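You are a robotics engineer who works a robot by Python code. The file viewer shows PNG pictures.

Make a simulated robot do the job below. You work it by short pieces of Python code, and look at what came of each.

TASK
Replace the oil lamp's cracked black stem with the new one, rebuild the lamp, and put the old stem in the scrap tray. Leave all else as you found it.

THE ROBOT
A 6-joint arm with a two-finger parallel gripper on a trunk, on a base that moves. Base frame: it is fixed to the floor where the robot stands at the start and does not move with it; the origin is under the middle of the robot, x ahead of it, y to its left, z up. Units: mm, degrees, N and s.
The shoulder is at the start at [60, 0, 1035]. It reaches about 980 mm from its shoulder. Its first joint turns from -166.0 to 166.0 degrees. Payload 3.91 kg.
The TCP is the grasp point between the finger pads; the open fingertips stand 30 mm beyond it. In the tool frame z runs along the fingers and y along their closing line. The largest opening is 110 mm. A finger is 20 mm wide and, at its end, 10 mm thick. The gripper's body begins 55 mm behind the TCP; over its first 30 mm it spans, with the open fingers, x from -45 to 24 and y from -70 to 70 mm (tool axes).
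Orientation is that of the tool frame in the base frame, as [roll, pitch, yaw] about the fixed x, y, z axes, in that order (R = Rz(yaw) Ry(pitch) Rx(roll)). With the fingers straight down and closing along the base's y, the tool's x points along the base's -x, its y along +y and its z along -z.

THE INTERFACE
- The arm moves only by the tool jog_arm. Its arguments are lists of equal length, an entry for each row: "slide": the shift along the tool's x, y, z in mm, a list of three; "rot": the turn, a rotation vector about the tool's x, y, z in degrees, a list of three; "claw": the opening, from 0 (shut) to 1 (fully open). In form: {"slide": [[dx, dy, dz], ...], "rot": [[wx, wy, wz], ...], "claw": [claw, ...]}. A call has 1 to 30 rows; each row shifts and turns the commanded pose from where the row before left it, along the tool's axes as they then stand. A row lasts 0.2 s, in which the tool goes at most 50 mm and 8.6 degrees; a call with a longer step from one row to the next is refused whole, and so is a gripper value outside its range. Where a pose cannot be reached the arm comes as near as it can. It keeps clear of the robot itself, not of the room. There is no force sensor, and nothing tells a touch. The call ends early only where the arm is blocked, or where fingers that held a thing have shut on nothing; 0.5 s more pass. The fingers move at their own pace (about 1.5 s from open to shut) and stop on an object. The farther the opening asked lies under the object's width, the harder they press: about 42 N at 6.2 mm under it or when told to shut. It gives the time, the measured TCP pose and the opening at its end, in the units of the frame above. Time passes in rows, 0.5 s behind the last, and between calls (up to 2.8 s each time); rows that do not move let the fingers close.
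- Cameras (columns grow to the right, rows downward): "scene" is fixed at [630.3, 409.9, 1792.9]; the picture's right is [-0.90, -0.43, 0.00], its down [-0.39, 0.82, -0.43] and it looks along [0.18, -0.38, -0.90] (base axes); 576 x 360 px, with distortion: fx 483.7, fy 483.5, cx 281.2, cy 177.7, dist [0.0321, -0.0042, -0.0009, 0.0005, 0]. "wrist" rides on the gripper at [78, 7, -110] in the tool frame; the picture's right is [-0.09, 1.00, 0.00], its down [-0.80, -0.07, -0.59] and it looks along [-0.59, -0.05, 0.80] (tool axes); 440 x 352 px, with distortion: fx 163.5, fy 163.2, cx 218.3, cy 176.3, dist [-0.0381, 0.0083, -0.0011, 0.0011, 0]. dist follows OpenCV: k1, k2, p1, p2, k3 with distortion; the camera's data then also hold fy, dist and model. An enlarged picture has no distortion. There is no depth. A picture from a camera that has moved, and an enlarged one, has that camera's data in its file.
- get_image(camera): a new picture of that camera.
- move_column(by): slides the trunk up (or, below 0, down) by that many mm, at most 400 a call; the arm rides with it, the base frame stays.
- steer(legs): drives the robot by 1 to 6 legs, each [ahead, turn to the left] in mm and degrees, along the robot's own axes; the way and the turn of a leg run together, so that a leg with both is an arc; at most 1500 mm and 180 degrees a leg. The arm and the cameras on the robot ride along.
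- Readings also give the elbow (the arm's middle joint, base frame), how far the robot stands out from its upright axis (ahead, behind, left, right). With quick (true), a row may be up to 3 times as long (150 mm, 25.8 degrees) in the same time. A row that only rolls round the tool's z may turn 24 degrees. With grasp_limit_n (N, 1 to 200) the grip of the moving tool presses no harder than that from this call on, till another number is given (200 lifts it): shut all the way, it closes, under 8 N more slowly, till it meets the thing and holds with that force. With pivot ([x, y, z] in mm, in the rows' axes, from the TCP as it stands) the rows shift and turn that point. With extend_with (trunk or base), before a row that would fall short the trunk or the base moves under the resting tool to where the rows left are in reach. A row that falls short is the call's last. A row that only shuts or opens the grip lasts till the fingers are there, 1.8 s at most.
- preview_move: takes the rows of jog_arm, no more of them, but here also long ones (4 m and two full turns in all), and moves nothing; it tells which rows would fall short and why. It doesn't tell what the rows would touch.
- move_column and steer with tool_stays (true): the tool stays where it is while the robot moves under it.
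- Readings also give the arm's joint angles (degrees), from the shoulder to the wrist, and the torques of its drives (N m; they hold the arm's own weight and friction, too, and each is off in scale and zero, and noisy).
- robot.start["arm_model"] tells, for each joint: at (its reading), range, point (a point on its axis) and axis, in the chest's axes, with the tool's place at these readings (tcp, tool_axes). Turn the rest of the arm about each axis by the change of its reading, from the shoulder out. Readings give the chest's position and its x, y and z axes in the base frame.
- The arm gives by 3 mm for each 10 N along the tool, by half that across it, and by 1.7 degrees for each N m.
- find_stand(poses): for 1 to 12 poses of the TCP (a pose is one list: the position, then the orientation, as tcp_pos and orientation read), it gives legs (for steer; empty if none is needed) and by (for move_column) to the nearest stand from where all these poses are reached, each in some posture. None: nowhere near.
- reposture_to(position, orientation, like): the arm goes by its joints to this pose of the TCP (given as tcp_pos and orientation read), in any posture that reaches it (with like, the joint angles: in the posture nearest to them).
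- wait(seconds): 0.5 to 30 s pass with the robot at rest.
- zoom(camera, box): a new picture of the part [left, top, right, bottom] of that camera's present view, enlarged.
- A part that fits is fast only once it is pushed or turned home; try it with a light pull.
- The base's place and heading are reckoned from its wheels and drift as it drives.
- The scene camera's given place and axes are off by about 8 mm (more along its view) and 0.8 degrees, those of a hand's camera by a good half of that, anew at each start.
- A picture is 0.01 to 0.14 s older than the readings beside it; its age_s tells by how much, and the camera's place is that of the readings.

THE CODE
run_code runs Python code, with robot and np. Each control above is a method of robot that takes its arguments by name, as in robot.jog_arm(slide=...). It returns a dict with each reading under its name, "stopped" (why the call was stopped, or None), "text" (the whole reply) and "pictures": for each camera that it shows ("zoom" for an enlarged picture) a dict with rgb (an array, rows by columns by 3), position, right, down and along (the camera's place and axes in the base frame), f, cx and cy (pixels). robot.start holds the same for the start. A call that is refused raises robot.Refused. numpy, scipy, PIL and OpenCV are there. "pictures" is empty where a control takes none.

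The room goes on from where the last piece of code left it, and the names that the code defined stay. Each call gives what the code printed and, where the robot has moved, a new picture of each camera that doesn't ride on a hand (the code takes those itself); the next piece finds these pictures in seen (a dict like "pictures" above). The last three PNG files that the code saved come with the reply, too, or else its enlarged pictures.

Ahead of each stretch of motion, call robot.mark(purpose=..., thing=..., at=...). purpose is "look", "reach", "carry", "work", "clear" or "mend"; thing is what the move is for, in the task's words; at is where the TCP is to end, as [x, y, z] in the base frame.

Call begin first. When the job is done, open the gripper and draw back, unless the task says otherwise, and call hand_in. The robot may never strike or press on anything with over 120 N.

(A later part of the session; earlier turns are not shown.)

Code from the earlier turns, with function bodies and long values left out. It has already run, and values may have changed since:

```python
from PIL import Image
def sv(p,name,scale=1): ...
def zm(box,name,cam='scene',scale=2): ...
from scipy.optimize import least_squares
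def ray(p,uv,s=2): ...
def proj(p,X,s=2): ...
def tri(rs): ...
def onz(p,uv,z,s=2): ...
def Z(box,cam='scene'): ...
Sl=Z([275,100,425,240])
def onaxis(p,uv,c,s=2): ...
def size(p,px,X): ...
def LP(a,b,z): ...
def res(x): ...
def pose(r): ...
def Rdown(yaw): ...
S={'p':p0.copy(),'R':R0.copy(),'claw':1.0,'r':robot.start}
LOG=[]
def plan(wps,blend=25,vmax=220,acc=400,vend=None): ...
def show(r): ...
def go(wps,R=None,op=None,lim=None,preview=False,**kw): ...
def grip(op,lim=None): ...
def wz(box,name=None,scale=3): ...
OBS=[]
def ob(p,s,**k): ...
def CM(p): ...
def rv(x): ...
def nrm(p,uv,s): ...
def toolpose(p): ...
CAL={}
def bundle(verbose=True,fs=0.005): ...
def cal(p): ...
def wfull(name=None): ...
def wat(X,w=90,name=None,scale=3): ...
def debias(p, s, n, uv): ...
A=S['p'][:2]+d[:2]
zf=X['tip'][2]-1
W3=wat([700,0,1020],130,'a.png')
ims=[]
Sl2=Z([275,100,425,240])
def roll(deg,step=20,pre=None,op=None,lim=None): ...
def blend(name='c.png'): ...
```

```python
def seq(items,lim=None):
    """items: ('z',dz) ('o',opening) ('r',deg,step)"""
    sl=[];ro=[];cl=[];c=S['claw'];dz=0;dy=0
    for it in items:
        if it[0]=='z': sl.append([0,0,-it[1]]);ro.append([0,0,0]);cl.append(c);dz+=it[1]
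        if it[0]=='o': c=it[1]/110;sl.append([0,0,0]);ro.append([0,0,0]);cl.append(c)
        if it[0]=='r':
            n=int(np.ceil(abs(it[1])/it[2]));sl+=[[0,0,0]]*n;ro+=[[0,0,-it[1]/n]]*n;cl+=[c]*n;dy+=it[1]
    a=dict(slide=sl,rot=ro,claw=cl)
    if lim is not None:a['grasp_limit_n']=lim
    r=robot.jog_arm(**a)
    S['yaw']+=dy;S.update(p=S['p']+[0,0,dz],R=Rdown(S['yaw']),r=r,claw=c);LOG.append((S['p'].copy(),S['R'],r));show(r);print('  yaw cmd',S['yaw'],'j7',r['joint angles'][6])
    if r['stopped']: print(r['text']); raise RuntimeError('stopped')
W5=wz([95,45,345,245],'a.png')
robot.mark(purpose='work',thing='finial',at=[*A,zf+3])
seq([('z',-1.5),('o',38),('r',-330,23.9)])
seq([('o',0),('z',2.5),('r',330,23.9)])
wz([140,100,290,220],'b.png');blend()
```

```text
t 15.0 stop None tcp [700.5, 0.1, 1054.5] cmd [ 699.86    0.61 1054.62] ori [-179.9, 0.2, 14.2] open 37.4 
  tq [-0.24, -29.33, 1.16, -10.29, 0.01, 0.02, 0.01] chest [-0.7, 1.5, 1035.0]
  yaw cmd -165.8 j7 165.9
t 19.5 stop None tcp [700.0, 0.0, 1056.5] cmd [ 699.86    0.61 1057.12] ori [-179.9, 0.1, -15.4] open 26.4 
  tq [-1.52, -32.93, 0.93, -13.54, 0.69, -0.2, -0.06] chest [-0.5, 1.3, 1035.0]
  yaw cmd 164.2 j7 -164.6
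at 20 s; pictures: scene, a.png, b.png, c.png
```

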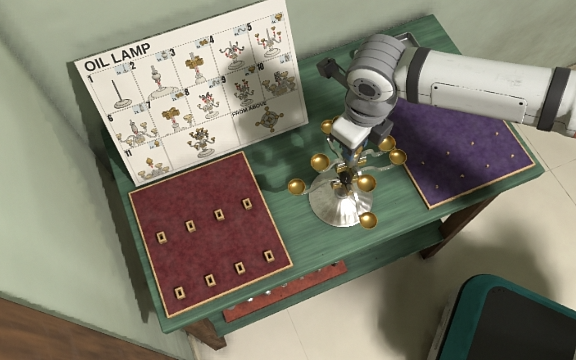

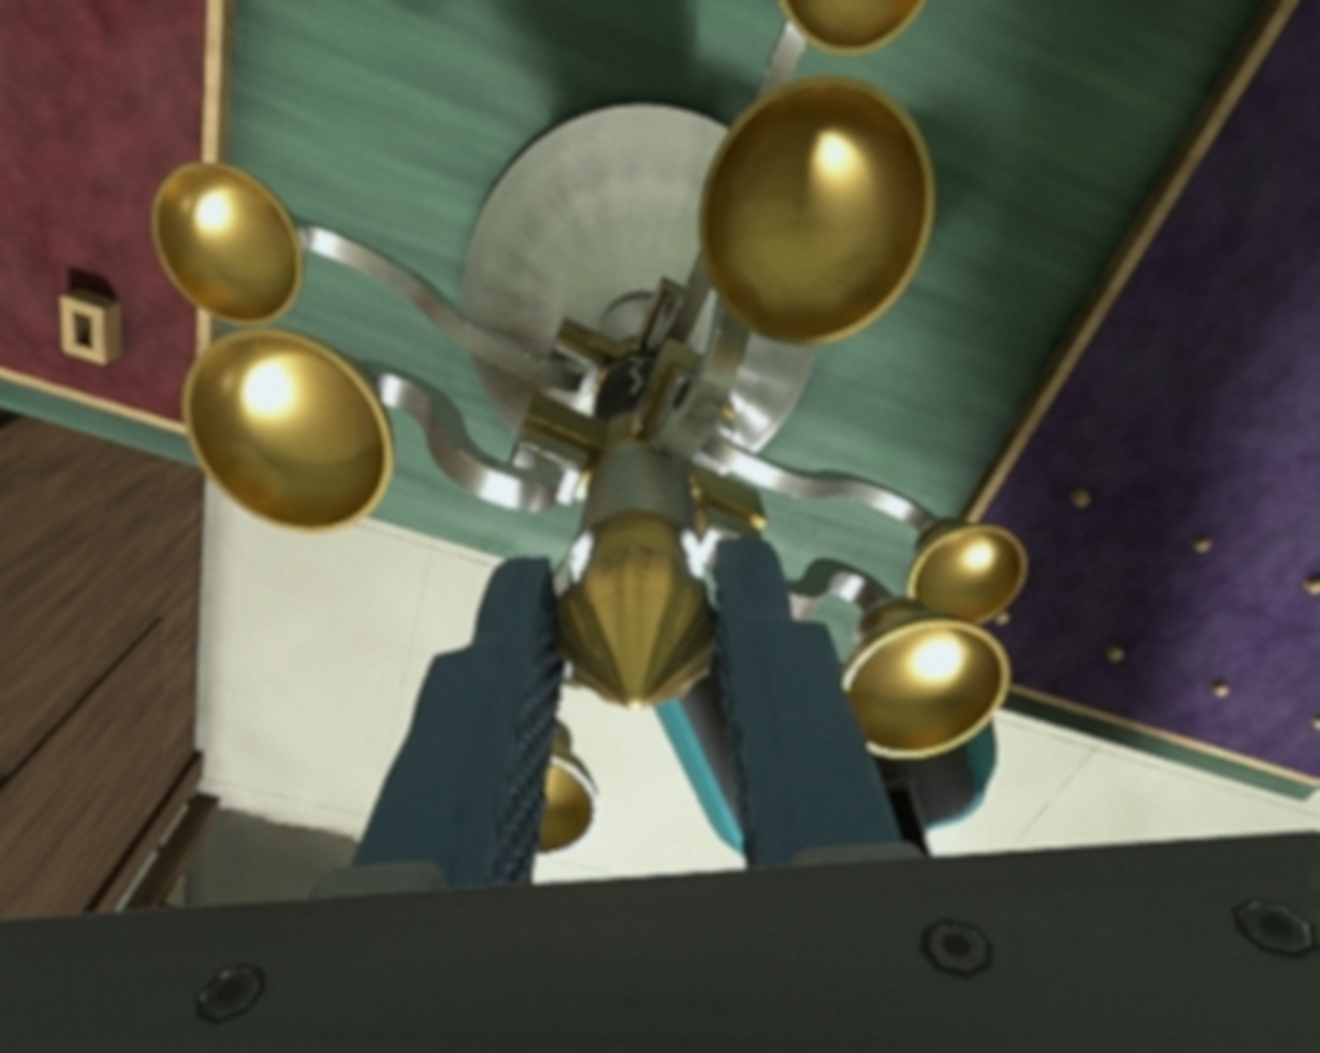

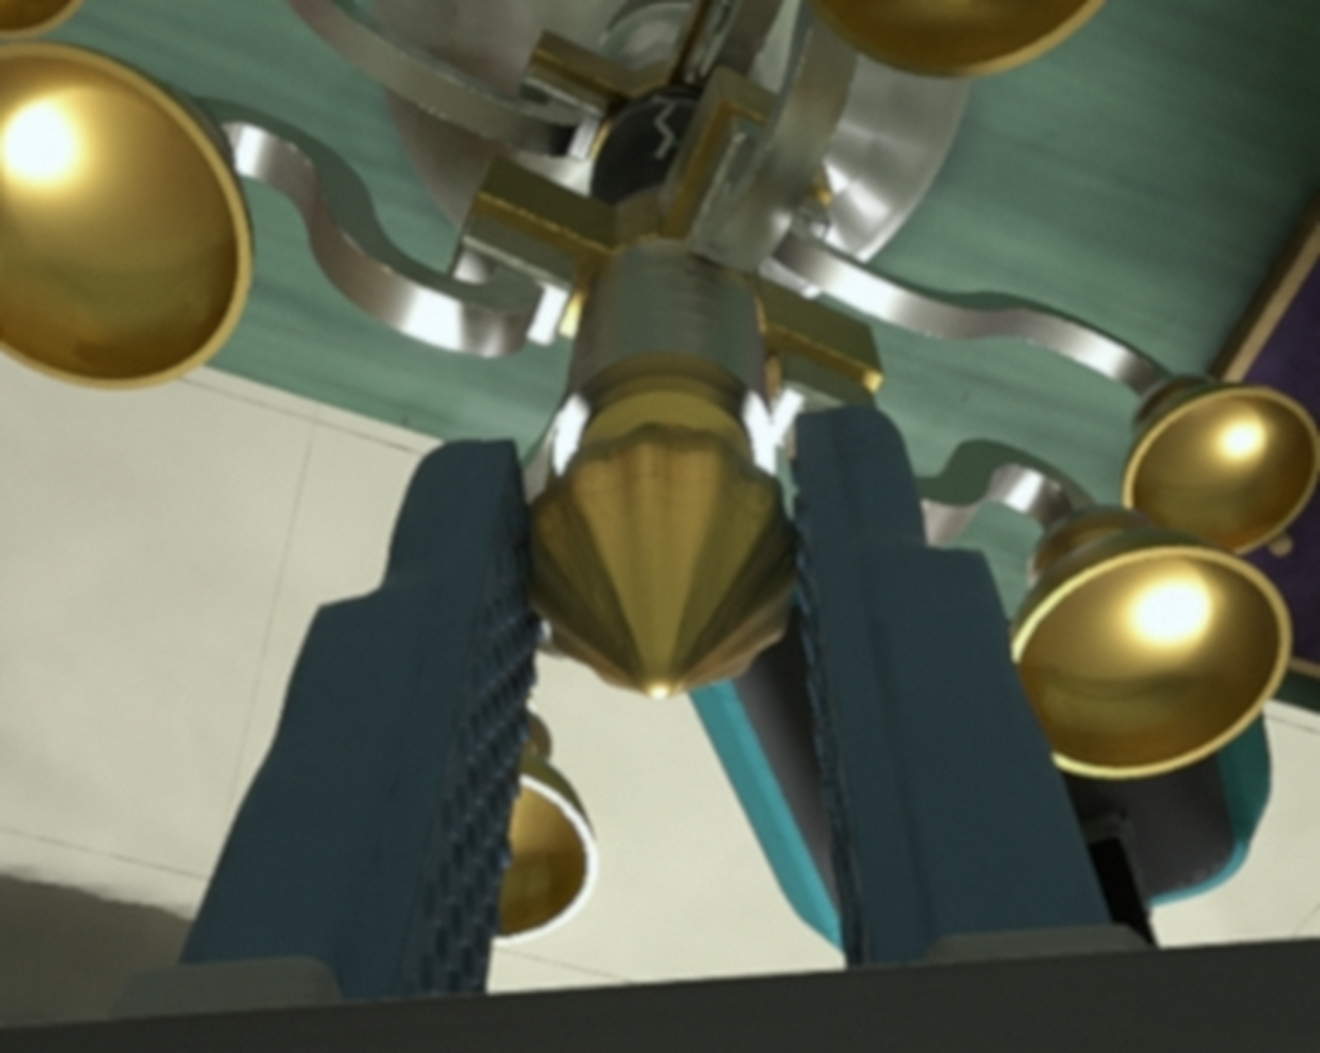

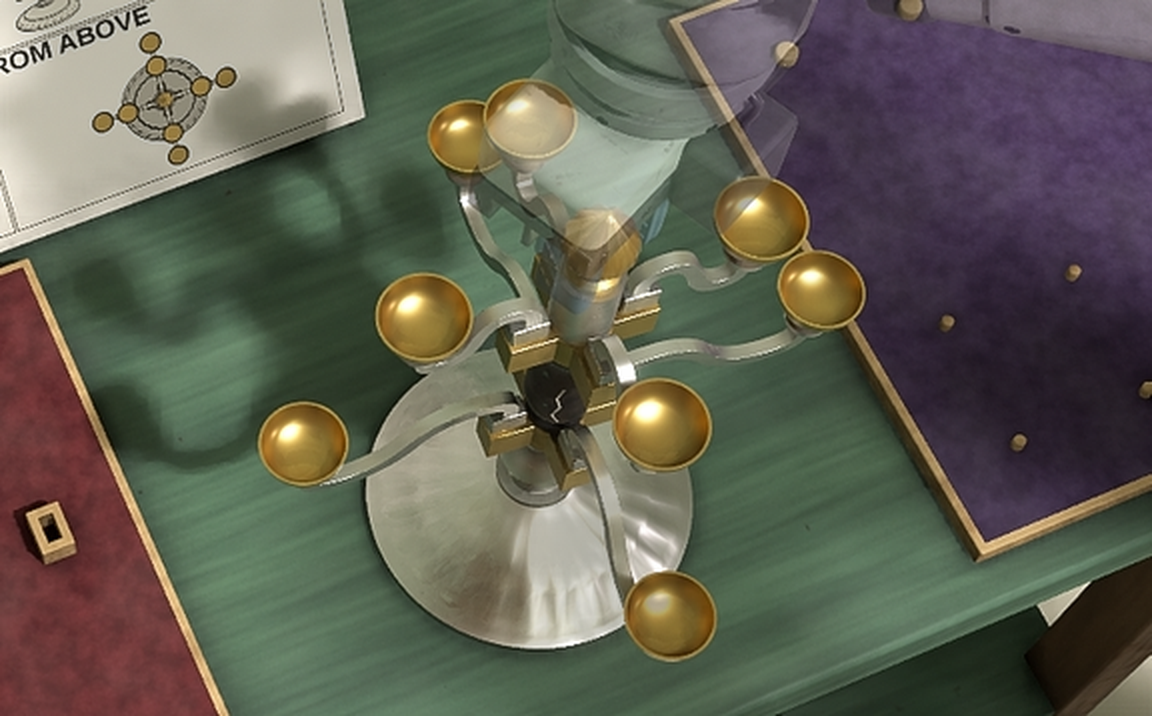

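```python
robot.mark(purpose='work',thing='finial',at=[*A,zf+5.5])
seq([('z',2.5)])
wz([140,100,290,220],'b.png');
```

```text
t 19.9 stop None tcp [700.1, 0.0, 1056.5] cmd [ 699.86    0.61 1059.62] ori [-179.9, 0.2, -15.4] open 26.4 
  tq [0.36, -35.25, 0.75, -15.91, 0.25, -0.53, 0.03] chest [-0.4, 1.6, 1034.9]
  yaw cmd 164.2 j7 -164.6
at 20 s; pictures: scene, b.png
```

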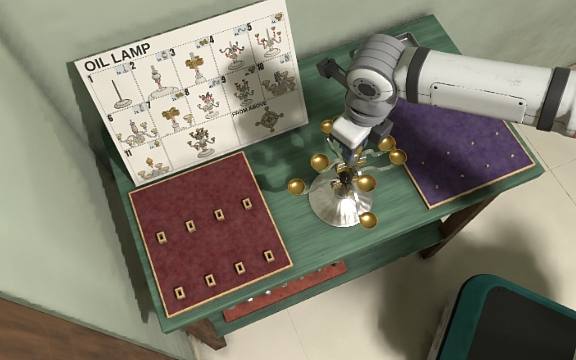

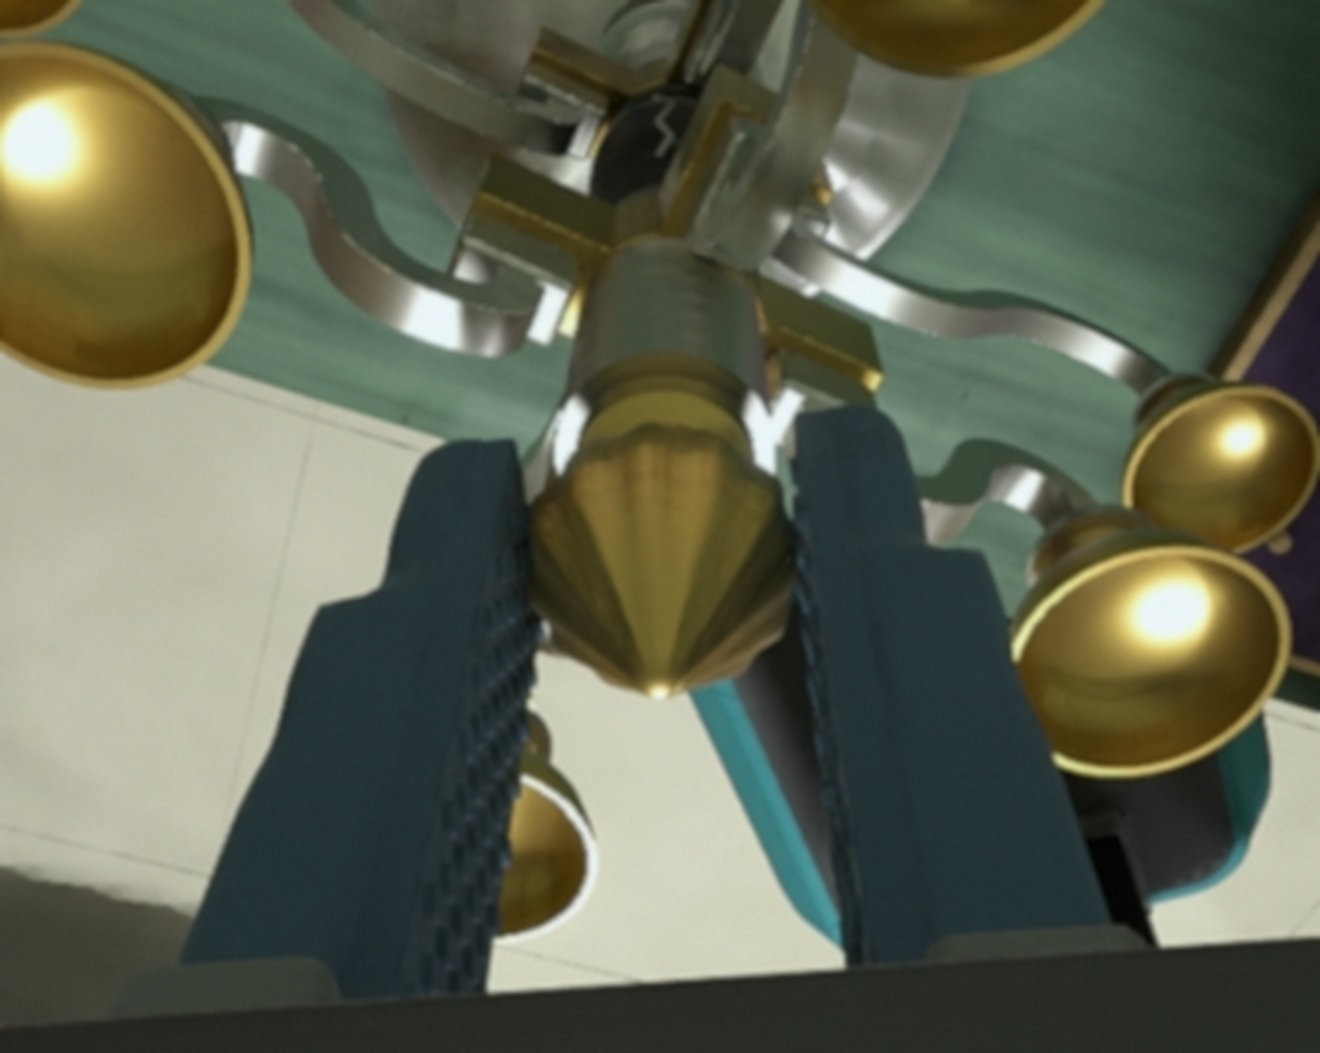

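```python
robot.mark(purpose='work',thing='finial',at=[*A,zf+6])
seq([('z',-3.5),('o',38),('r',-330,23.9)])
W6=wz([95,45,345,245],'a.png')
seq([('o',0),('z',3.8),('r',330,23.9)])
wz([140,100,290,220],'b.png');blend()
```

```text
t 24.0 stop None tcp [700.2, -0.4, 1055.5] cmd [ 699.86    0.61 1056.12] ori [-179.9, 0.0, 14.0] open 37.6 
  tq [0.21, -29.35, 1.0, -10.43, 0.02, -0.09, -0.02] chest [-0.8, 1.4, 1035.0]
  yaw cmd -165.8 j7 165.9
t 28.9 stop None tcp [700.5, -0.1, 1057.1] cmd [ 699.86    0.61 1059.92] ori [179.9, -0.2, -15.4] open 26.6 
  tq [-1.67, -34.31, 0.83, -15.25, 0.71, -0.43, 0.03] chest [-0.4, 1.3, 1035.0]
  yaw cmd 164.2 j7 -164.5
at 29 s; pictures: scene, a.png, b.png, c.png
```

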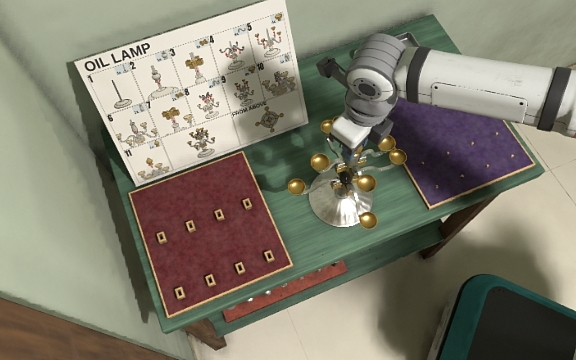

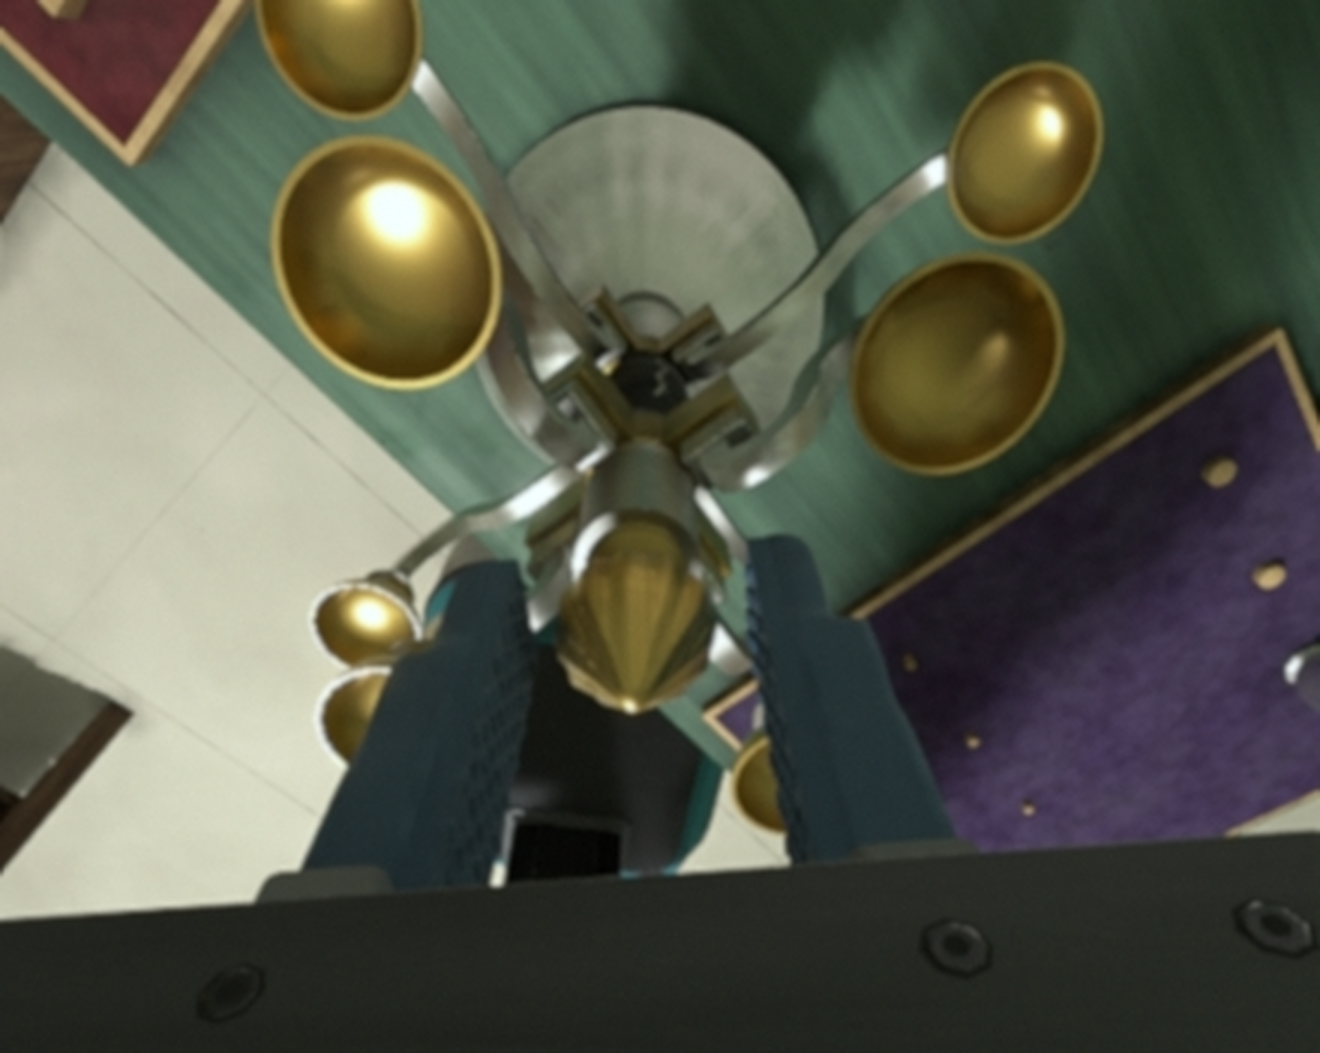

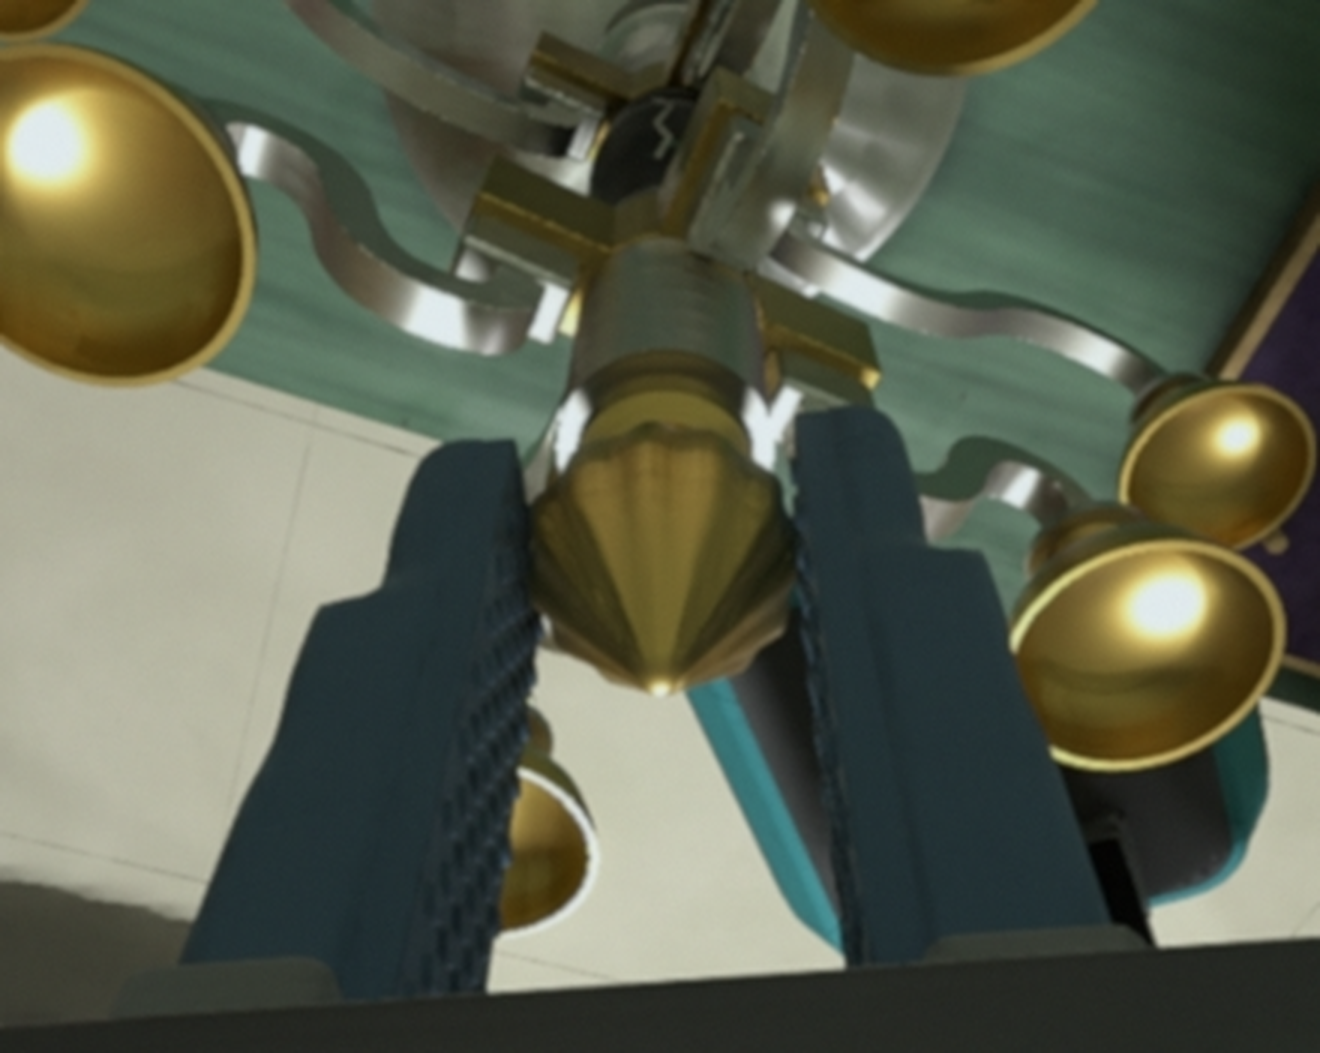

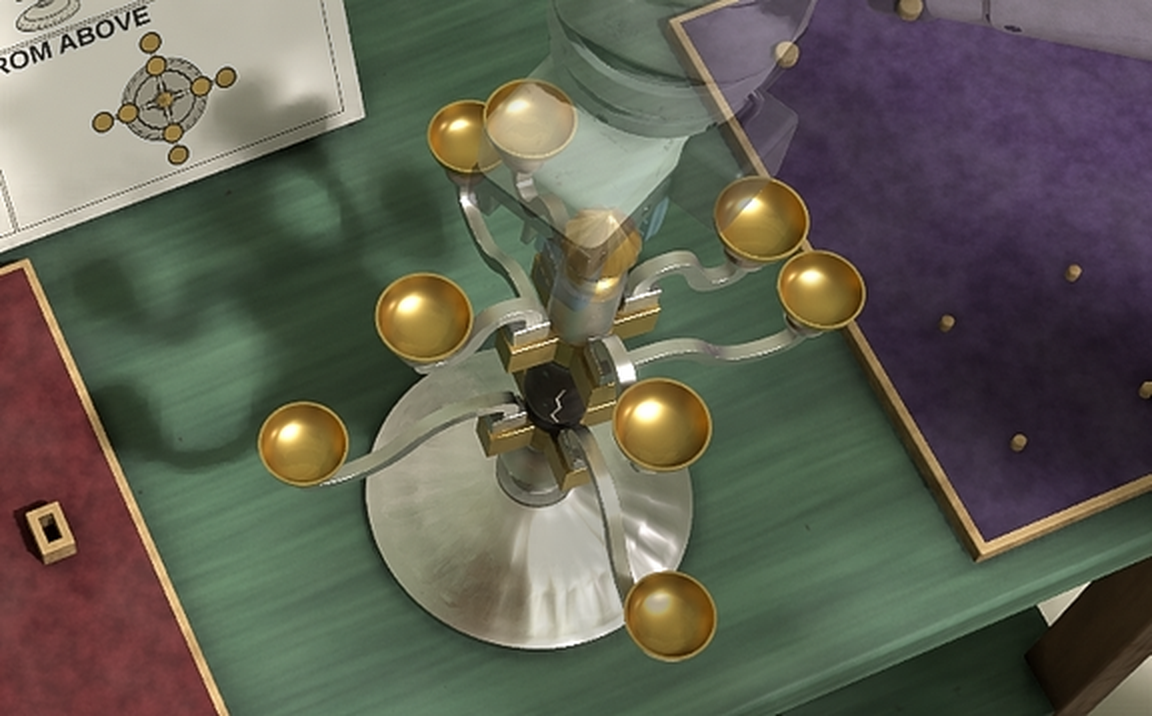

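```python
tot=825
for k in range(3):
    robot.mark(purpose='work',thing='finial',at=[*A,S['p'][2]+.8])
    seq([('z',-3.0),('o',38),('r',-330,23.9)])
    seq([('o',0),('z',3.8),('r',330,23.9)]);tot+=330
    lag=S['p'][2]-S['r']['tcp_pos'][2];print('total',tot,'lag',lag)
    if lag<1.6 or S['r']['joint torques'][3]>-14.2: break
wz([140,100,290,220],'b.png');blend()
```

```text
t 32.7 stop None tcp [700.6, 1.1, 1057.7] cmd [ 699.86    0.61 1056.92] ori [179.8, 0.2, 14.3] open 38.5 
  tq [0.36, -29.57, 0.86, -10.39, -0.07, -0.03, 0.0] chest [-0.8, 1.7, 1035.0]
  yaw cmd -165.8 j7 166.0
t 37.5 stop None tcp [700.0, -0.9, 1057.7] cmd [ 699.86    0.61 1060.72] ori [179.7, 0.1, -15.5] open 26.5 
  tq [-1.97, -35.23, 0.9, -14.38, 0.63, -0.31, -0.02] chest [-0.3, 1.2, 1035.0]
  yaw cmd 164.2 j7 -164.4
total 1155 lag 3.0240087774848234
t 41.2 stop None tcp [699.6, -1.0, 1057.6] cmd [ 699.86    0.61 1057.72] ori [-179.9, 0.2, 14.1] open 37.4 
  tq [-0.02, -29.25, 0.81, -10.49, -0.04, -0.06, 0.03] chest [-0.8, 1.5, 1035.0]
  yaw cmd -165.8 j7 165.9
t 46.0 stop None tcp [699.7, 1.2, 1061.5] cmd [ 699.86    0.61 1061.52] ori [180.0, -0.1, -15.6] open 26.4 
  tq [0.15, -29.55, 0.85, -10.27, 0.1, 0.12, 0.09] chest [-0.6, 1.5, 1035.0]
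  yaw cmd 164.2 j7 -164.2
total 1485 lag 0.02400877748482344
at 46 s; pictures: scene, b.png, c.png
```

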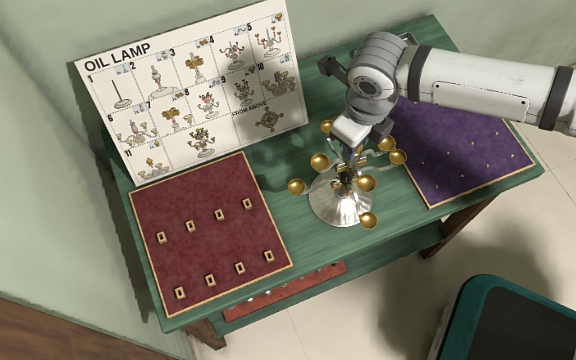

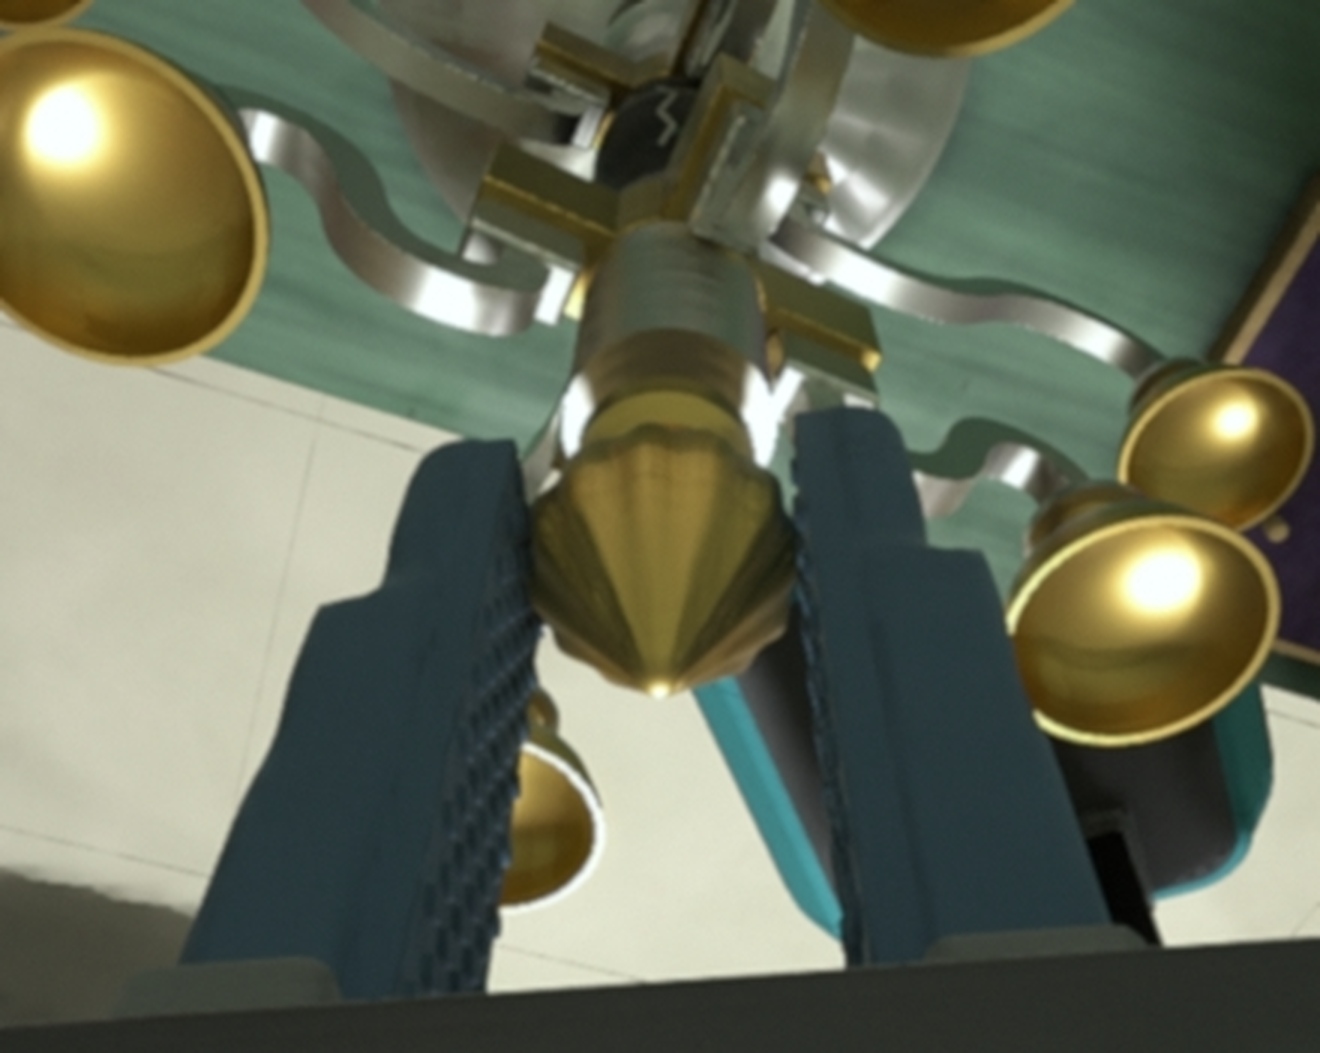

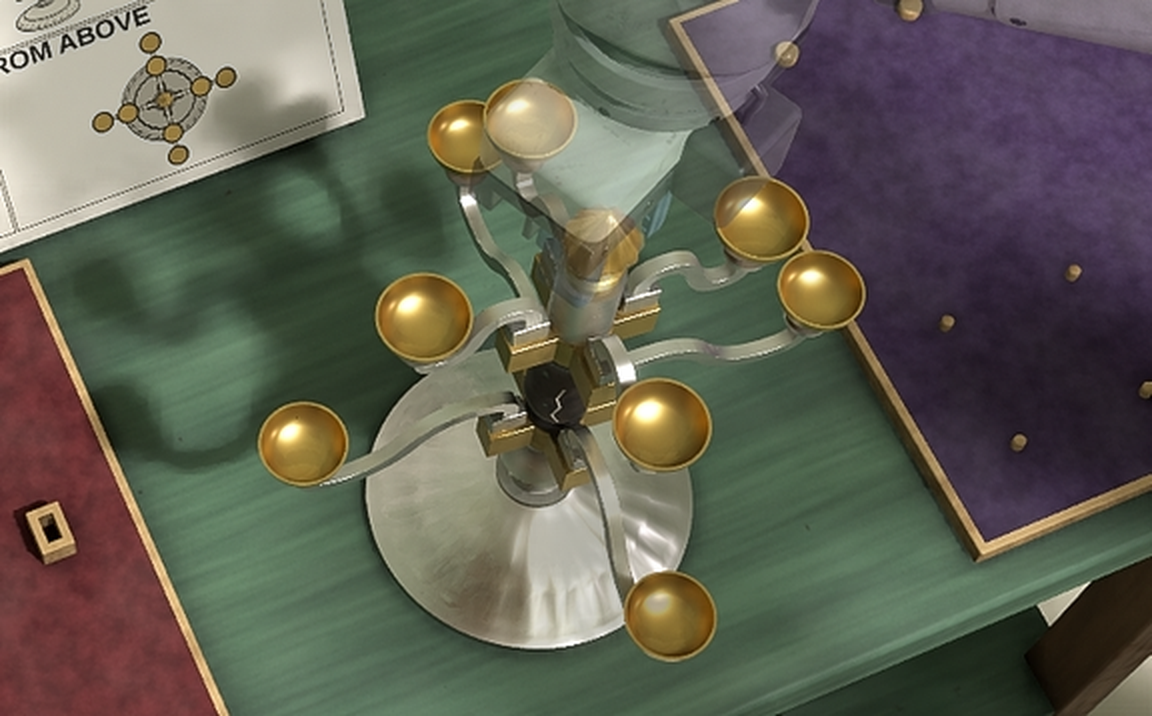

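```python
def ob(p,s,**k):
    for n,uv in k.items(): OBS.append((p,s,n,debias(p,s,n,np.array(uv,float))))
ob(W5,3,uR=(289,430),uF=(817,210),cupR=(228,243),cupL=(968,574),uL=(926,689),f1=(1081,497),f2=(1202,544),n2=(1115,654),n3=(1220,689),s1=(82,329))
ob(W6,3,uR=(386.5,263),uF=(957.5,364),cupF=(1025,152),cupN=(365,624),P1=(1219,472),P2=(1269,575),f1=(910,663),f2=(973,741),f3=(1028,809),cfl=(1283,329),rn=(131,168))
ob(W3,3,hLn=(491,139),hLnb=(503,97),hNl=(794,107),hRn=(890,455),hFl=(473,494))
import inspect
EQ=[['n1','n2','n3','n4','f1','f2','f3','f4'],['P1','P2'],['cnr','cfr','cfl','rc','rn'],['s1','s2','s3','s4']]
_ls=least_squares
def bundle2(**k):
    global least_squares
    cnt={}
    for p,s,n,uv in OBS: cnt.setdefault(n,set()).add(p['r']['clock'] if 'r' in p else -1)
    names=[n for n in cnt if len(cnt[n])>1]
    def ls(f,x0,**kw):
        def g(x):
            Xz=x[-3*len(names):].reshape(-1,3)[:,2]
            e=[(lambda z:(z-z.mean())/.3)(Xz[[names.index(n) for n in q]]) for q in EQ]
            return np.concatenate([f(x)]+e)
        r=_ls(g,x0,**kw);r.fun=f(r.x);return r
    least_squares=ls
    try: bundle(**k)
    finally: least_squares=_ls
bundle2()
```

```text
cost 37.83107226116716 140 
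wrist [-5.68  2.57 10.98  0.87 -0.14  0.51] [0.3  0.17 0.54 0.1  0.09 0.06] 
scene [ 4.8   6.08 -0.93 -0.82 -0.5  -0.61] 
k% [ 0.28 -0.04] hw,g [-0.25  1.08] pp [-2.64 -0.63 -0.17 -0.84]
0.0 [ 0.05 -0.07  0.22  0.    0.02  0.02]
2.4 [-0.23 -0.2  -0.25  0.   -0.   -0.17]
4.0 [-0.22 -0.07  0.09 -0.03 -0.01  0.11]
5.2 [ 0.35  0.28  0.26 -0.01 -0.    0.04]
11.3 [-0.22  0.01 -0.28 -0.02  0.01  0.06]
24.0 [ 0.27  0.04 -0.03 -0.    0.02  0.01]
n4 [ 395.59 -255.71  815.9 ] [0.86 1.1  1.12]
n3 [ 437.29 -206.98  815.92] [0.74 0.93 1.12]
n2 [ 478.95 -158.76  815.96] [0.65 0.8  1.12]
n1 [ 520.41 -110.49  815.9 ] [0.64 0.77 1.13]
f4 [ 442.61 -295.99  815.86] [0.83 1.2  1.13]
f3 [ 484.12 -247.37  815.91] [0.72 1.03 1.12]
f2 [ 525.87 -198.79  815.92] [0.59 0.82 1.11]
f1 [ 567.57 -150.52  815.85] [0.52 0.69 1.12]
cnr [ 342.38 -261.07  811.68] [0.98 1.41 1.35]
cfr [ 561.77 -448.97  811.8 ] [0.94 1.85 1.35]
cfl [ 736.56 -244.27  811.74] [0.7  1.05 1.35]
cupL [623.83 -74.31 933.4 ] [0.38 0.45 0.86]
P2 [ 638.1  -297.74  815.91] [0.64 1.24 1.42]
P1 [ 680.29 -248.4   815.88] [0.6  1.08 1.45]
new [ 595.76 -347.57  874.22] [0.69 1.87 1.79]
cupN [626.06  76.13 933.25] [0.45 0.37 0.85]
cupR [775.6   74.21 935.57] [0.51 0.49 1.  ]
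cupF [774.01 -75.36 935.28] [0.53 1.55 3.39]
uR [ 745.18   44.82 1016.38] [0.36 0.37 0.66]
uN [ 655.26   45.82 1016.47] [0.4  0.32 0.89]
uL [ 654.11  -44.32 1017.06] [0.37 0.4  0.78]
uF [ 743.94  -45.75 1015.21] [0.41 0.52 1.29]
tip [ 699.43    0.46 1055.51] [0.43 0.3  0.75]
hRn [716.65  25.09 976.03] [0.4  0.32 0.83]
hLn [674.5  -15.34 977.74] [0.36 0.34 1.  ]
hLnb [674.59 -15.62 959.38] [0.35 0.34 1.01]
s1 [777.58 193.42 825.38] [0.7  0.91 1.46]
rc [944.37  -1.24 811.7 ] [1.22 0.93 1.35]
rn [725.37 185.56 811.69] [0.6  0.79 1.33]
s2 [914.21 160.65 825.37] [1.11 0.98 1.47]
s3 [955.15 208.75 825.36] [1.24 1.13 1.47]
s4 [996.51 257.15 825.37] [1.39 1.31 1.48]
hNl [674.82  16.92 978.25] [0.47 0.3  1.46]
hFl [715.92 -25.05 976.3 ] [1.47 0.67 3.41]
big []
fin [ 0.1  -0.48 -0.41  1.22 -0.45  0.29 -0.36 -0.73 -0.58  0.17 -0.41  0.22  0.79  0.69 -0.05 -0.38  0.08  0.81]
at 46 s; pictures: none, as the robot has not moved
```

```python
def slow(v0,d0,v1,d1,v=220): return lambda s,L: v0 if s<d0 else (v1 if L-s<d1 else v)
def goy(wps,yaw=None,**k):
    if yaw is None: return go(wps,**k)
    r=go(wps,R=Rdown(yaw),**k)
    if not k.get('preview'): S['yaw']=yaw
    return r
F=[481.6,-203]
wp=[[*A,1110],[520,-168,1080],[*F,980],[*F,857]]
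goy(wp,60,preview=True,blend=40,vmax=slow(60,12,50,12))
robot.mark(purpose='carry',thing='finial',at=[*F,853.5])
goy([[*A,1080]]+wp,60,blend=40,vmax=slow(60,12,50,12))
Wf0=wz([140,100,290,220],'a.png')
go([[*F,853.3]],vmax=12)
Wf1=wz([140,100,290,220],'b.png');St2=zm([320,130,390,174],'c.png')
```

```text
16 every row is in reach
t 49.8 stop None tcp [482.6, -202.1, 856.6] cmd [ 481.6 -203.   857. ] ori [179.7, -0.1, -120.1] open 26.4 
  tq [0.44, -23.33, 1.04, -6.59, -0.07, 0.0, 0.01] chest [-0.7, 1.5, 1035.0]
t 50.3 stop None tcp [483.0, -202.5, 855.2] cmd [ 481.6 -203.   853.3] ori [179.7, 0.0, -120.1] open 26.4 
  tq [1.65, -23.15, 1.03, -5.67, -0.06, 0.1, 0.04] chest [-0.8, 1.6, 1035.0]
at 50 s; pictures: scene, a.png, b.png, c.png
```

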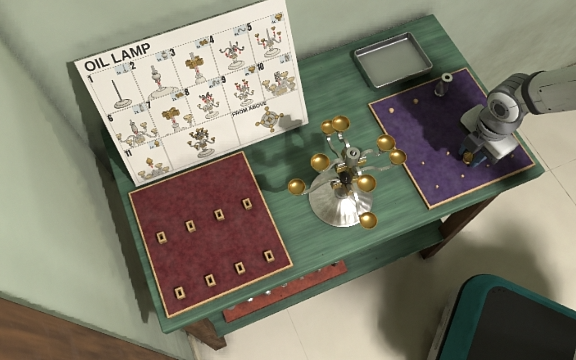

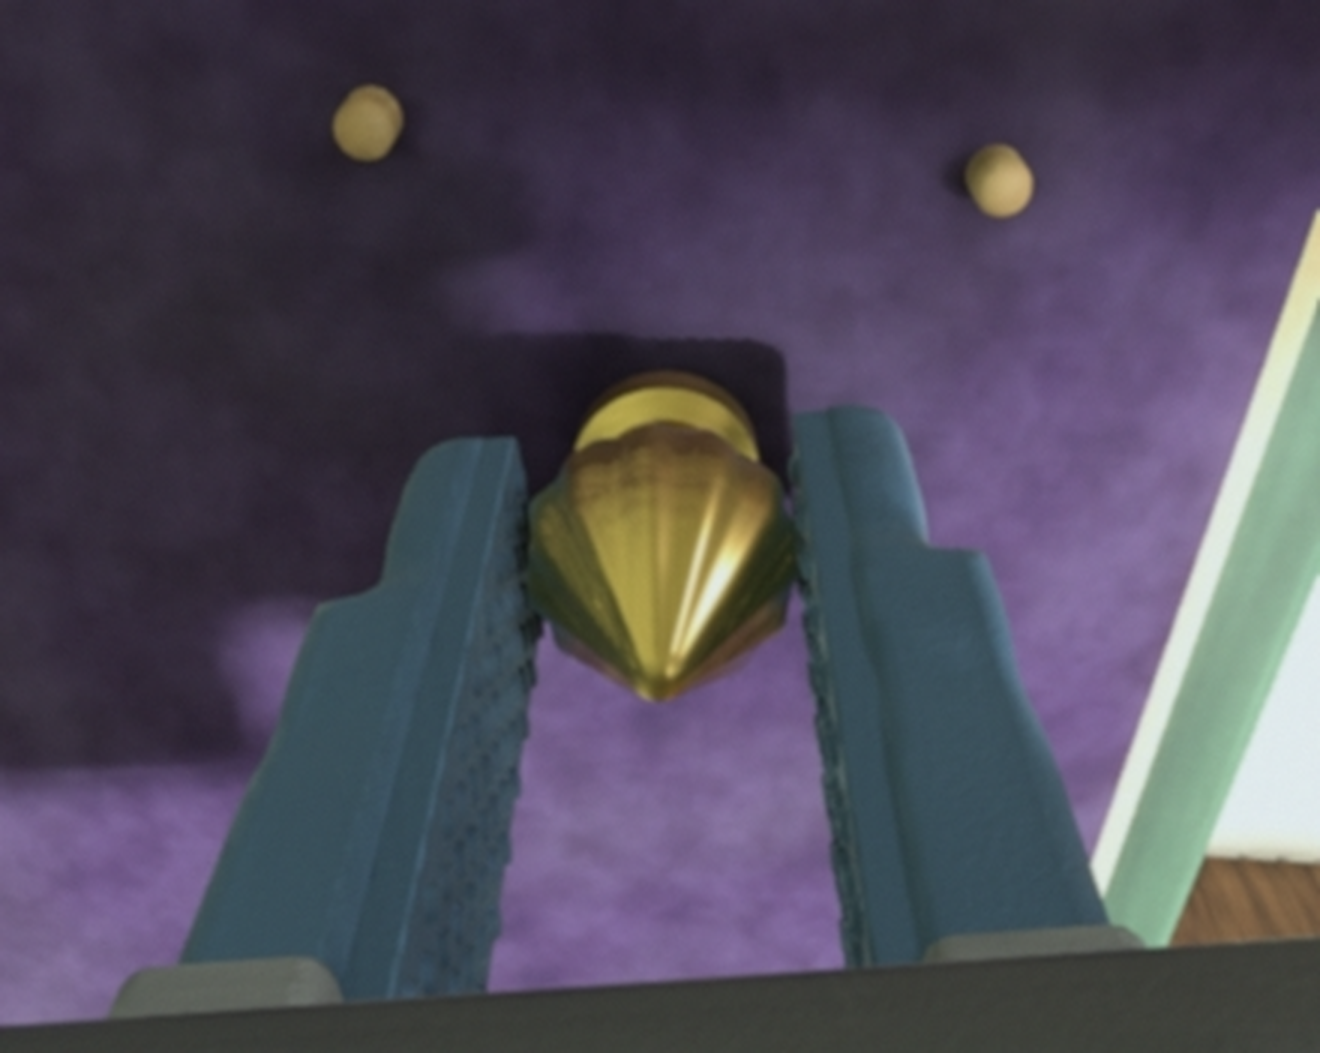

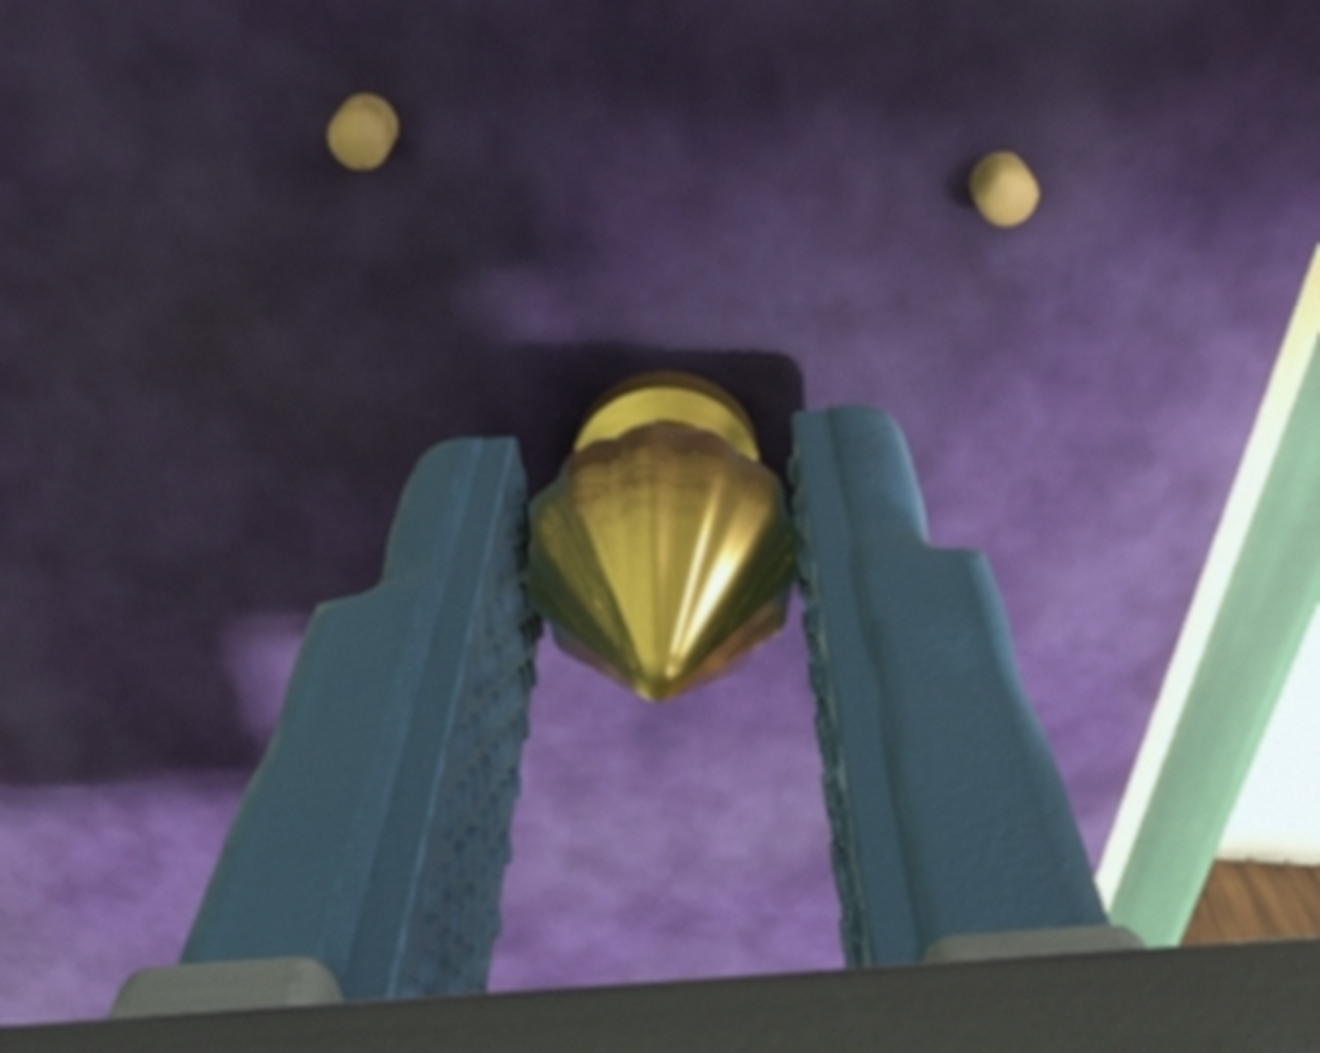

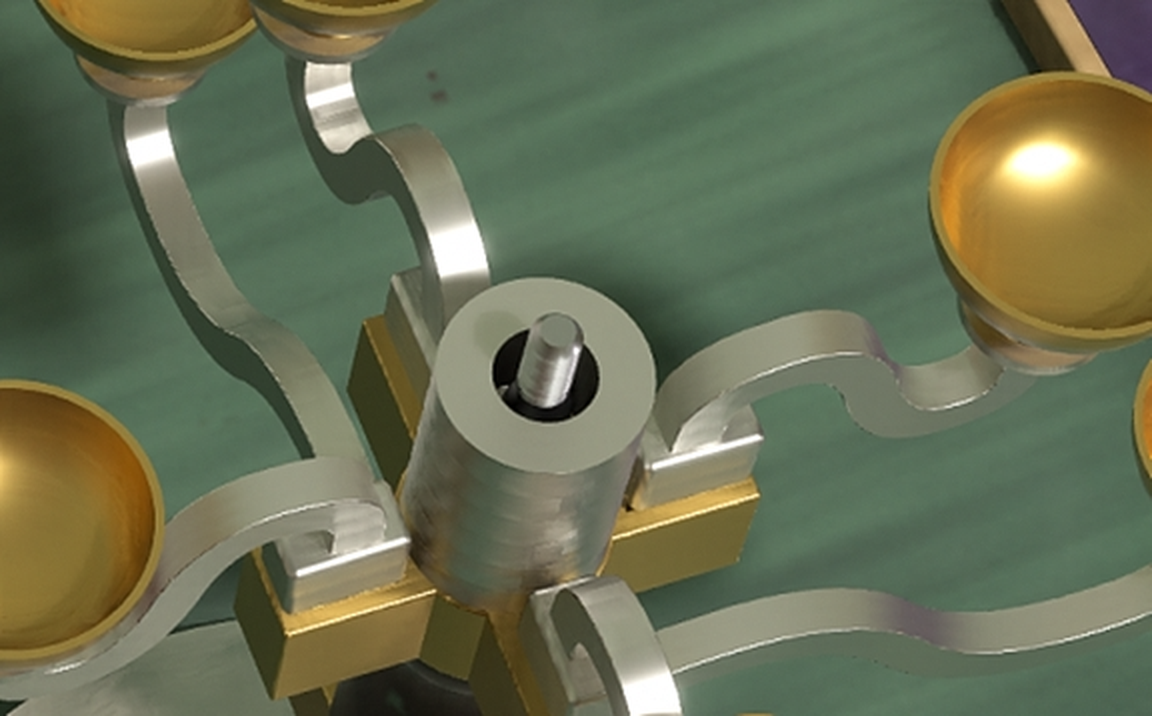

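```python
robot.mark(purpose='clear',thing='finial',at=[*F,920])
grip(48)
Wf2=wz([140,100,290,220])
A=np.array([699.7,0.4])
robot.mark(purpose='reach',thing='upper hub with its arms',at=[*A,992.5])
goy([[*F,980],[520,-168,1090],[*A,1095],[*A,1030]],-0.7,blend=40,vmax=slow(100,20,100,30))
W7=wz([95,45,345,245],'a.png');W7c=wz([160,90,280,186],'b.png');zm([320,135,390,179],'c.png')
q=cal(W7c);print(q['tool'][0],[(n,proj(q,CAL['X'][n],3)) for n in ('hLn','hLnb','hNl','hRn','hFl')])
print('pin',onaxis(cal(St2),(556,330),np.array([699.5,.45])),'ribtop',onaxis(cal(St2),(545,375),np.array([699.5,.45])))
```

```text
t 51.1 stop None tcp [481.6, -204.2, 852.1] cmd [ 481.6 -203.   853.3] ori [179.7, 0.0, -120.1] open 47.4 
  tq [0.39, -22.72, 0.88, -6.97, -0.01, 0.0, 0.04] chest [-0.8, 1.5, 1035.0]
t 54.7 stop None tcp [699.5, 0.8, 1030.3] cmd [ 699.7    0.4 1030. ] ori [-179.9, 0.2, 179.3] open 47.4 
  tq [1.13, -29.48, 0.88, -10.25, 0.21, -0.01, -0.01] chest [-0.8, 1.6, 1035.0]
[ 699.6     0.6  1030.15] [('hLn', array([394.77, 382.76])), ('hLnb', array([413.37, 320.76])), ('hNl', array([768.78, 347.32])), ('hRn', array([876.9, 753.1])), ('hFl', array([378.72, 795.56]))]
pin [ 700.09    0.54 1023.74] ribtop [ 699.89    0.51 1013.09]
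at 55 s; pictures: scene, a.png, b.png, c.png
```

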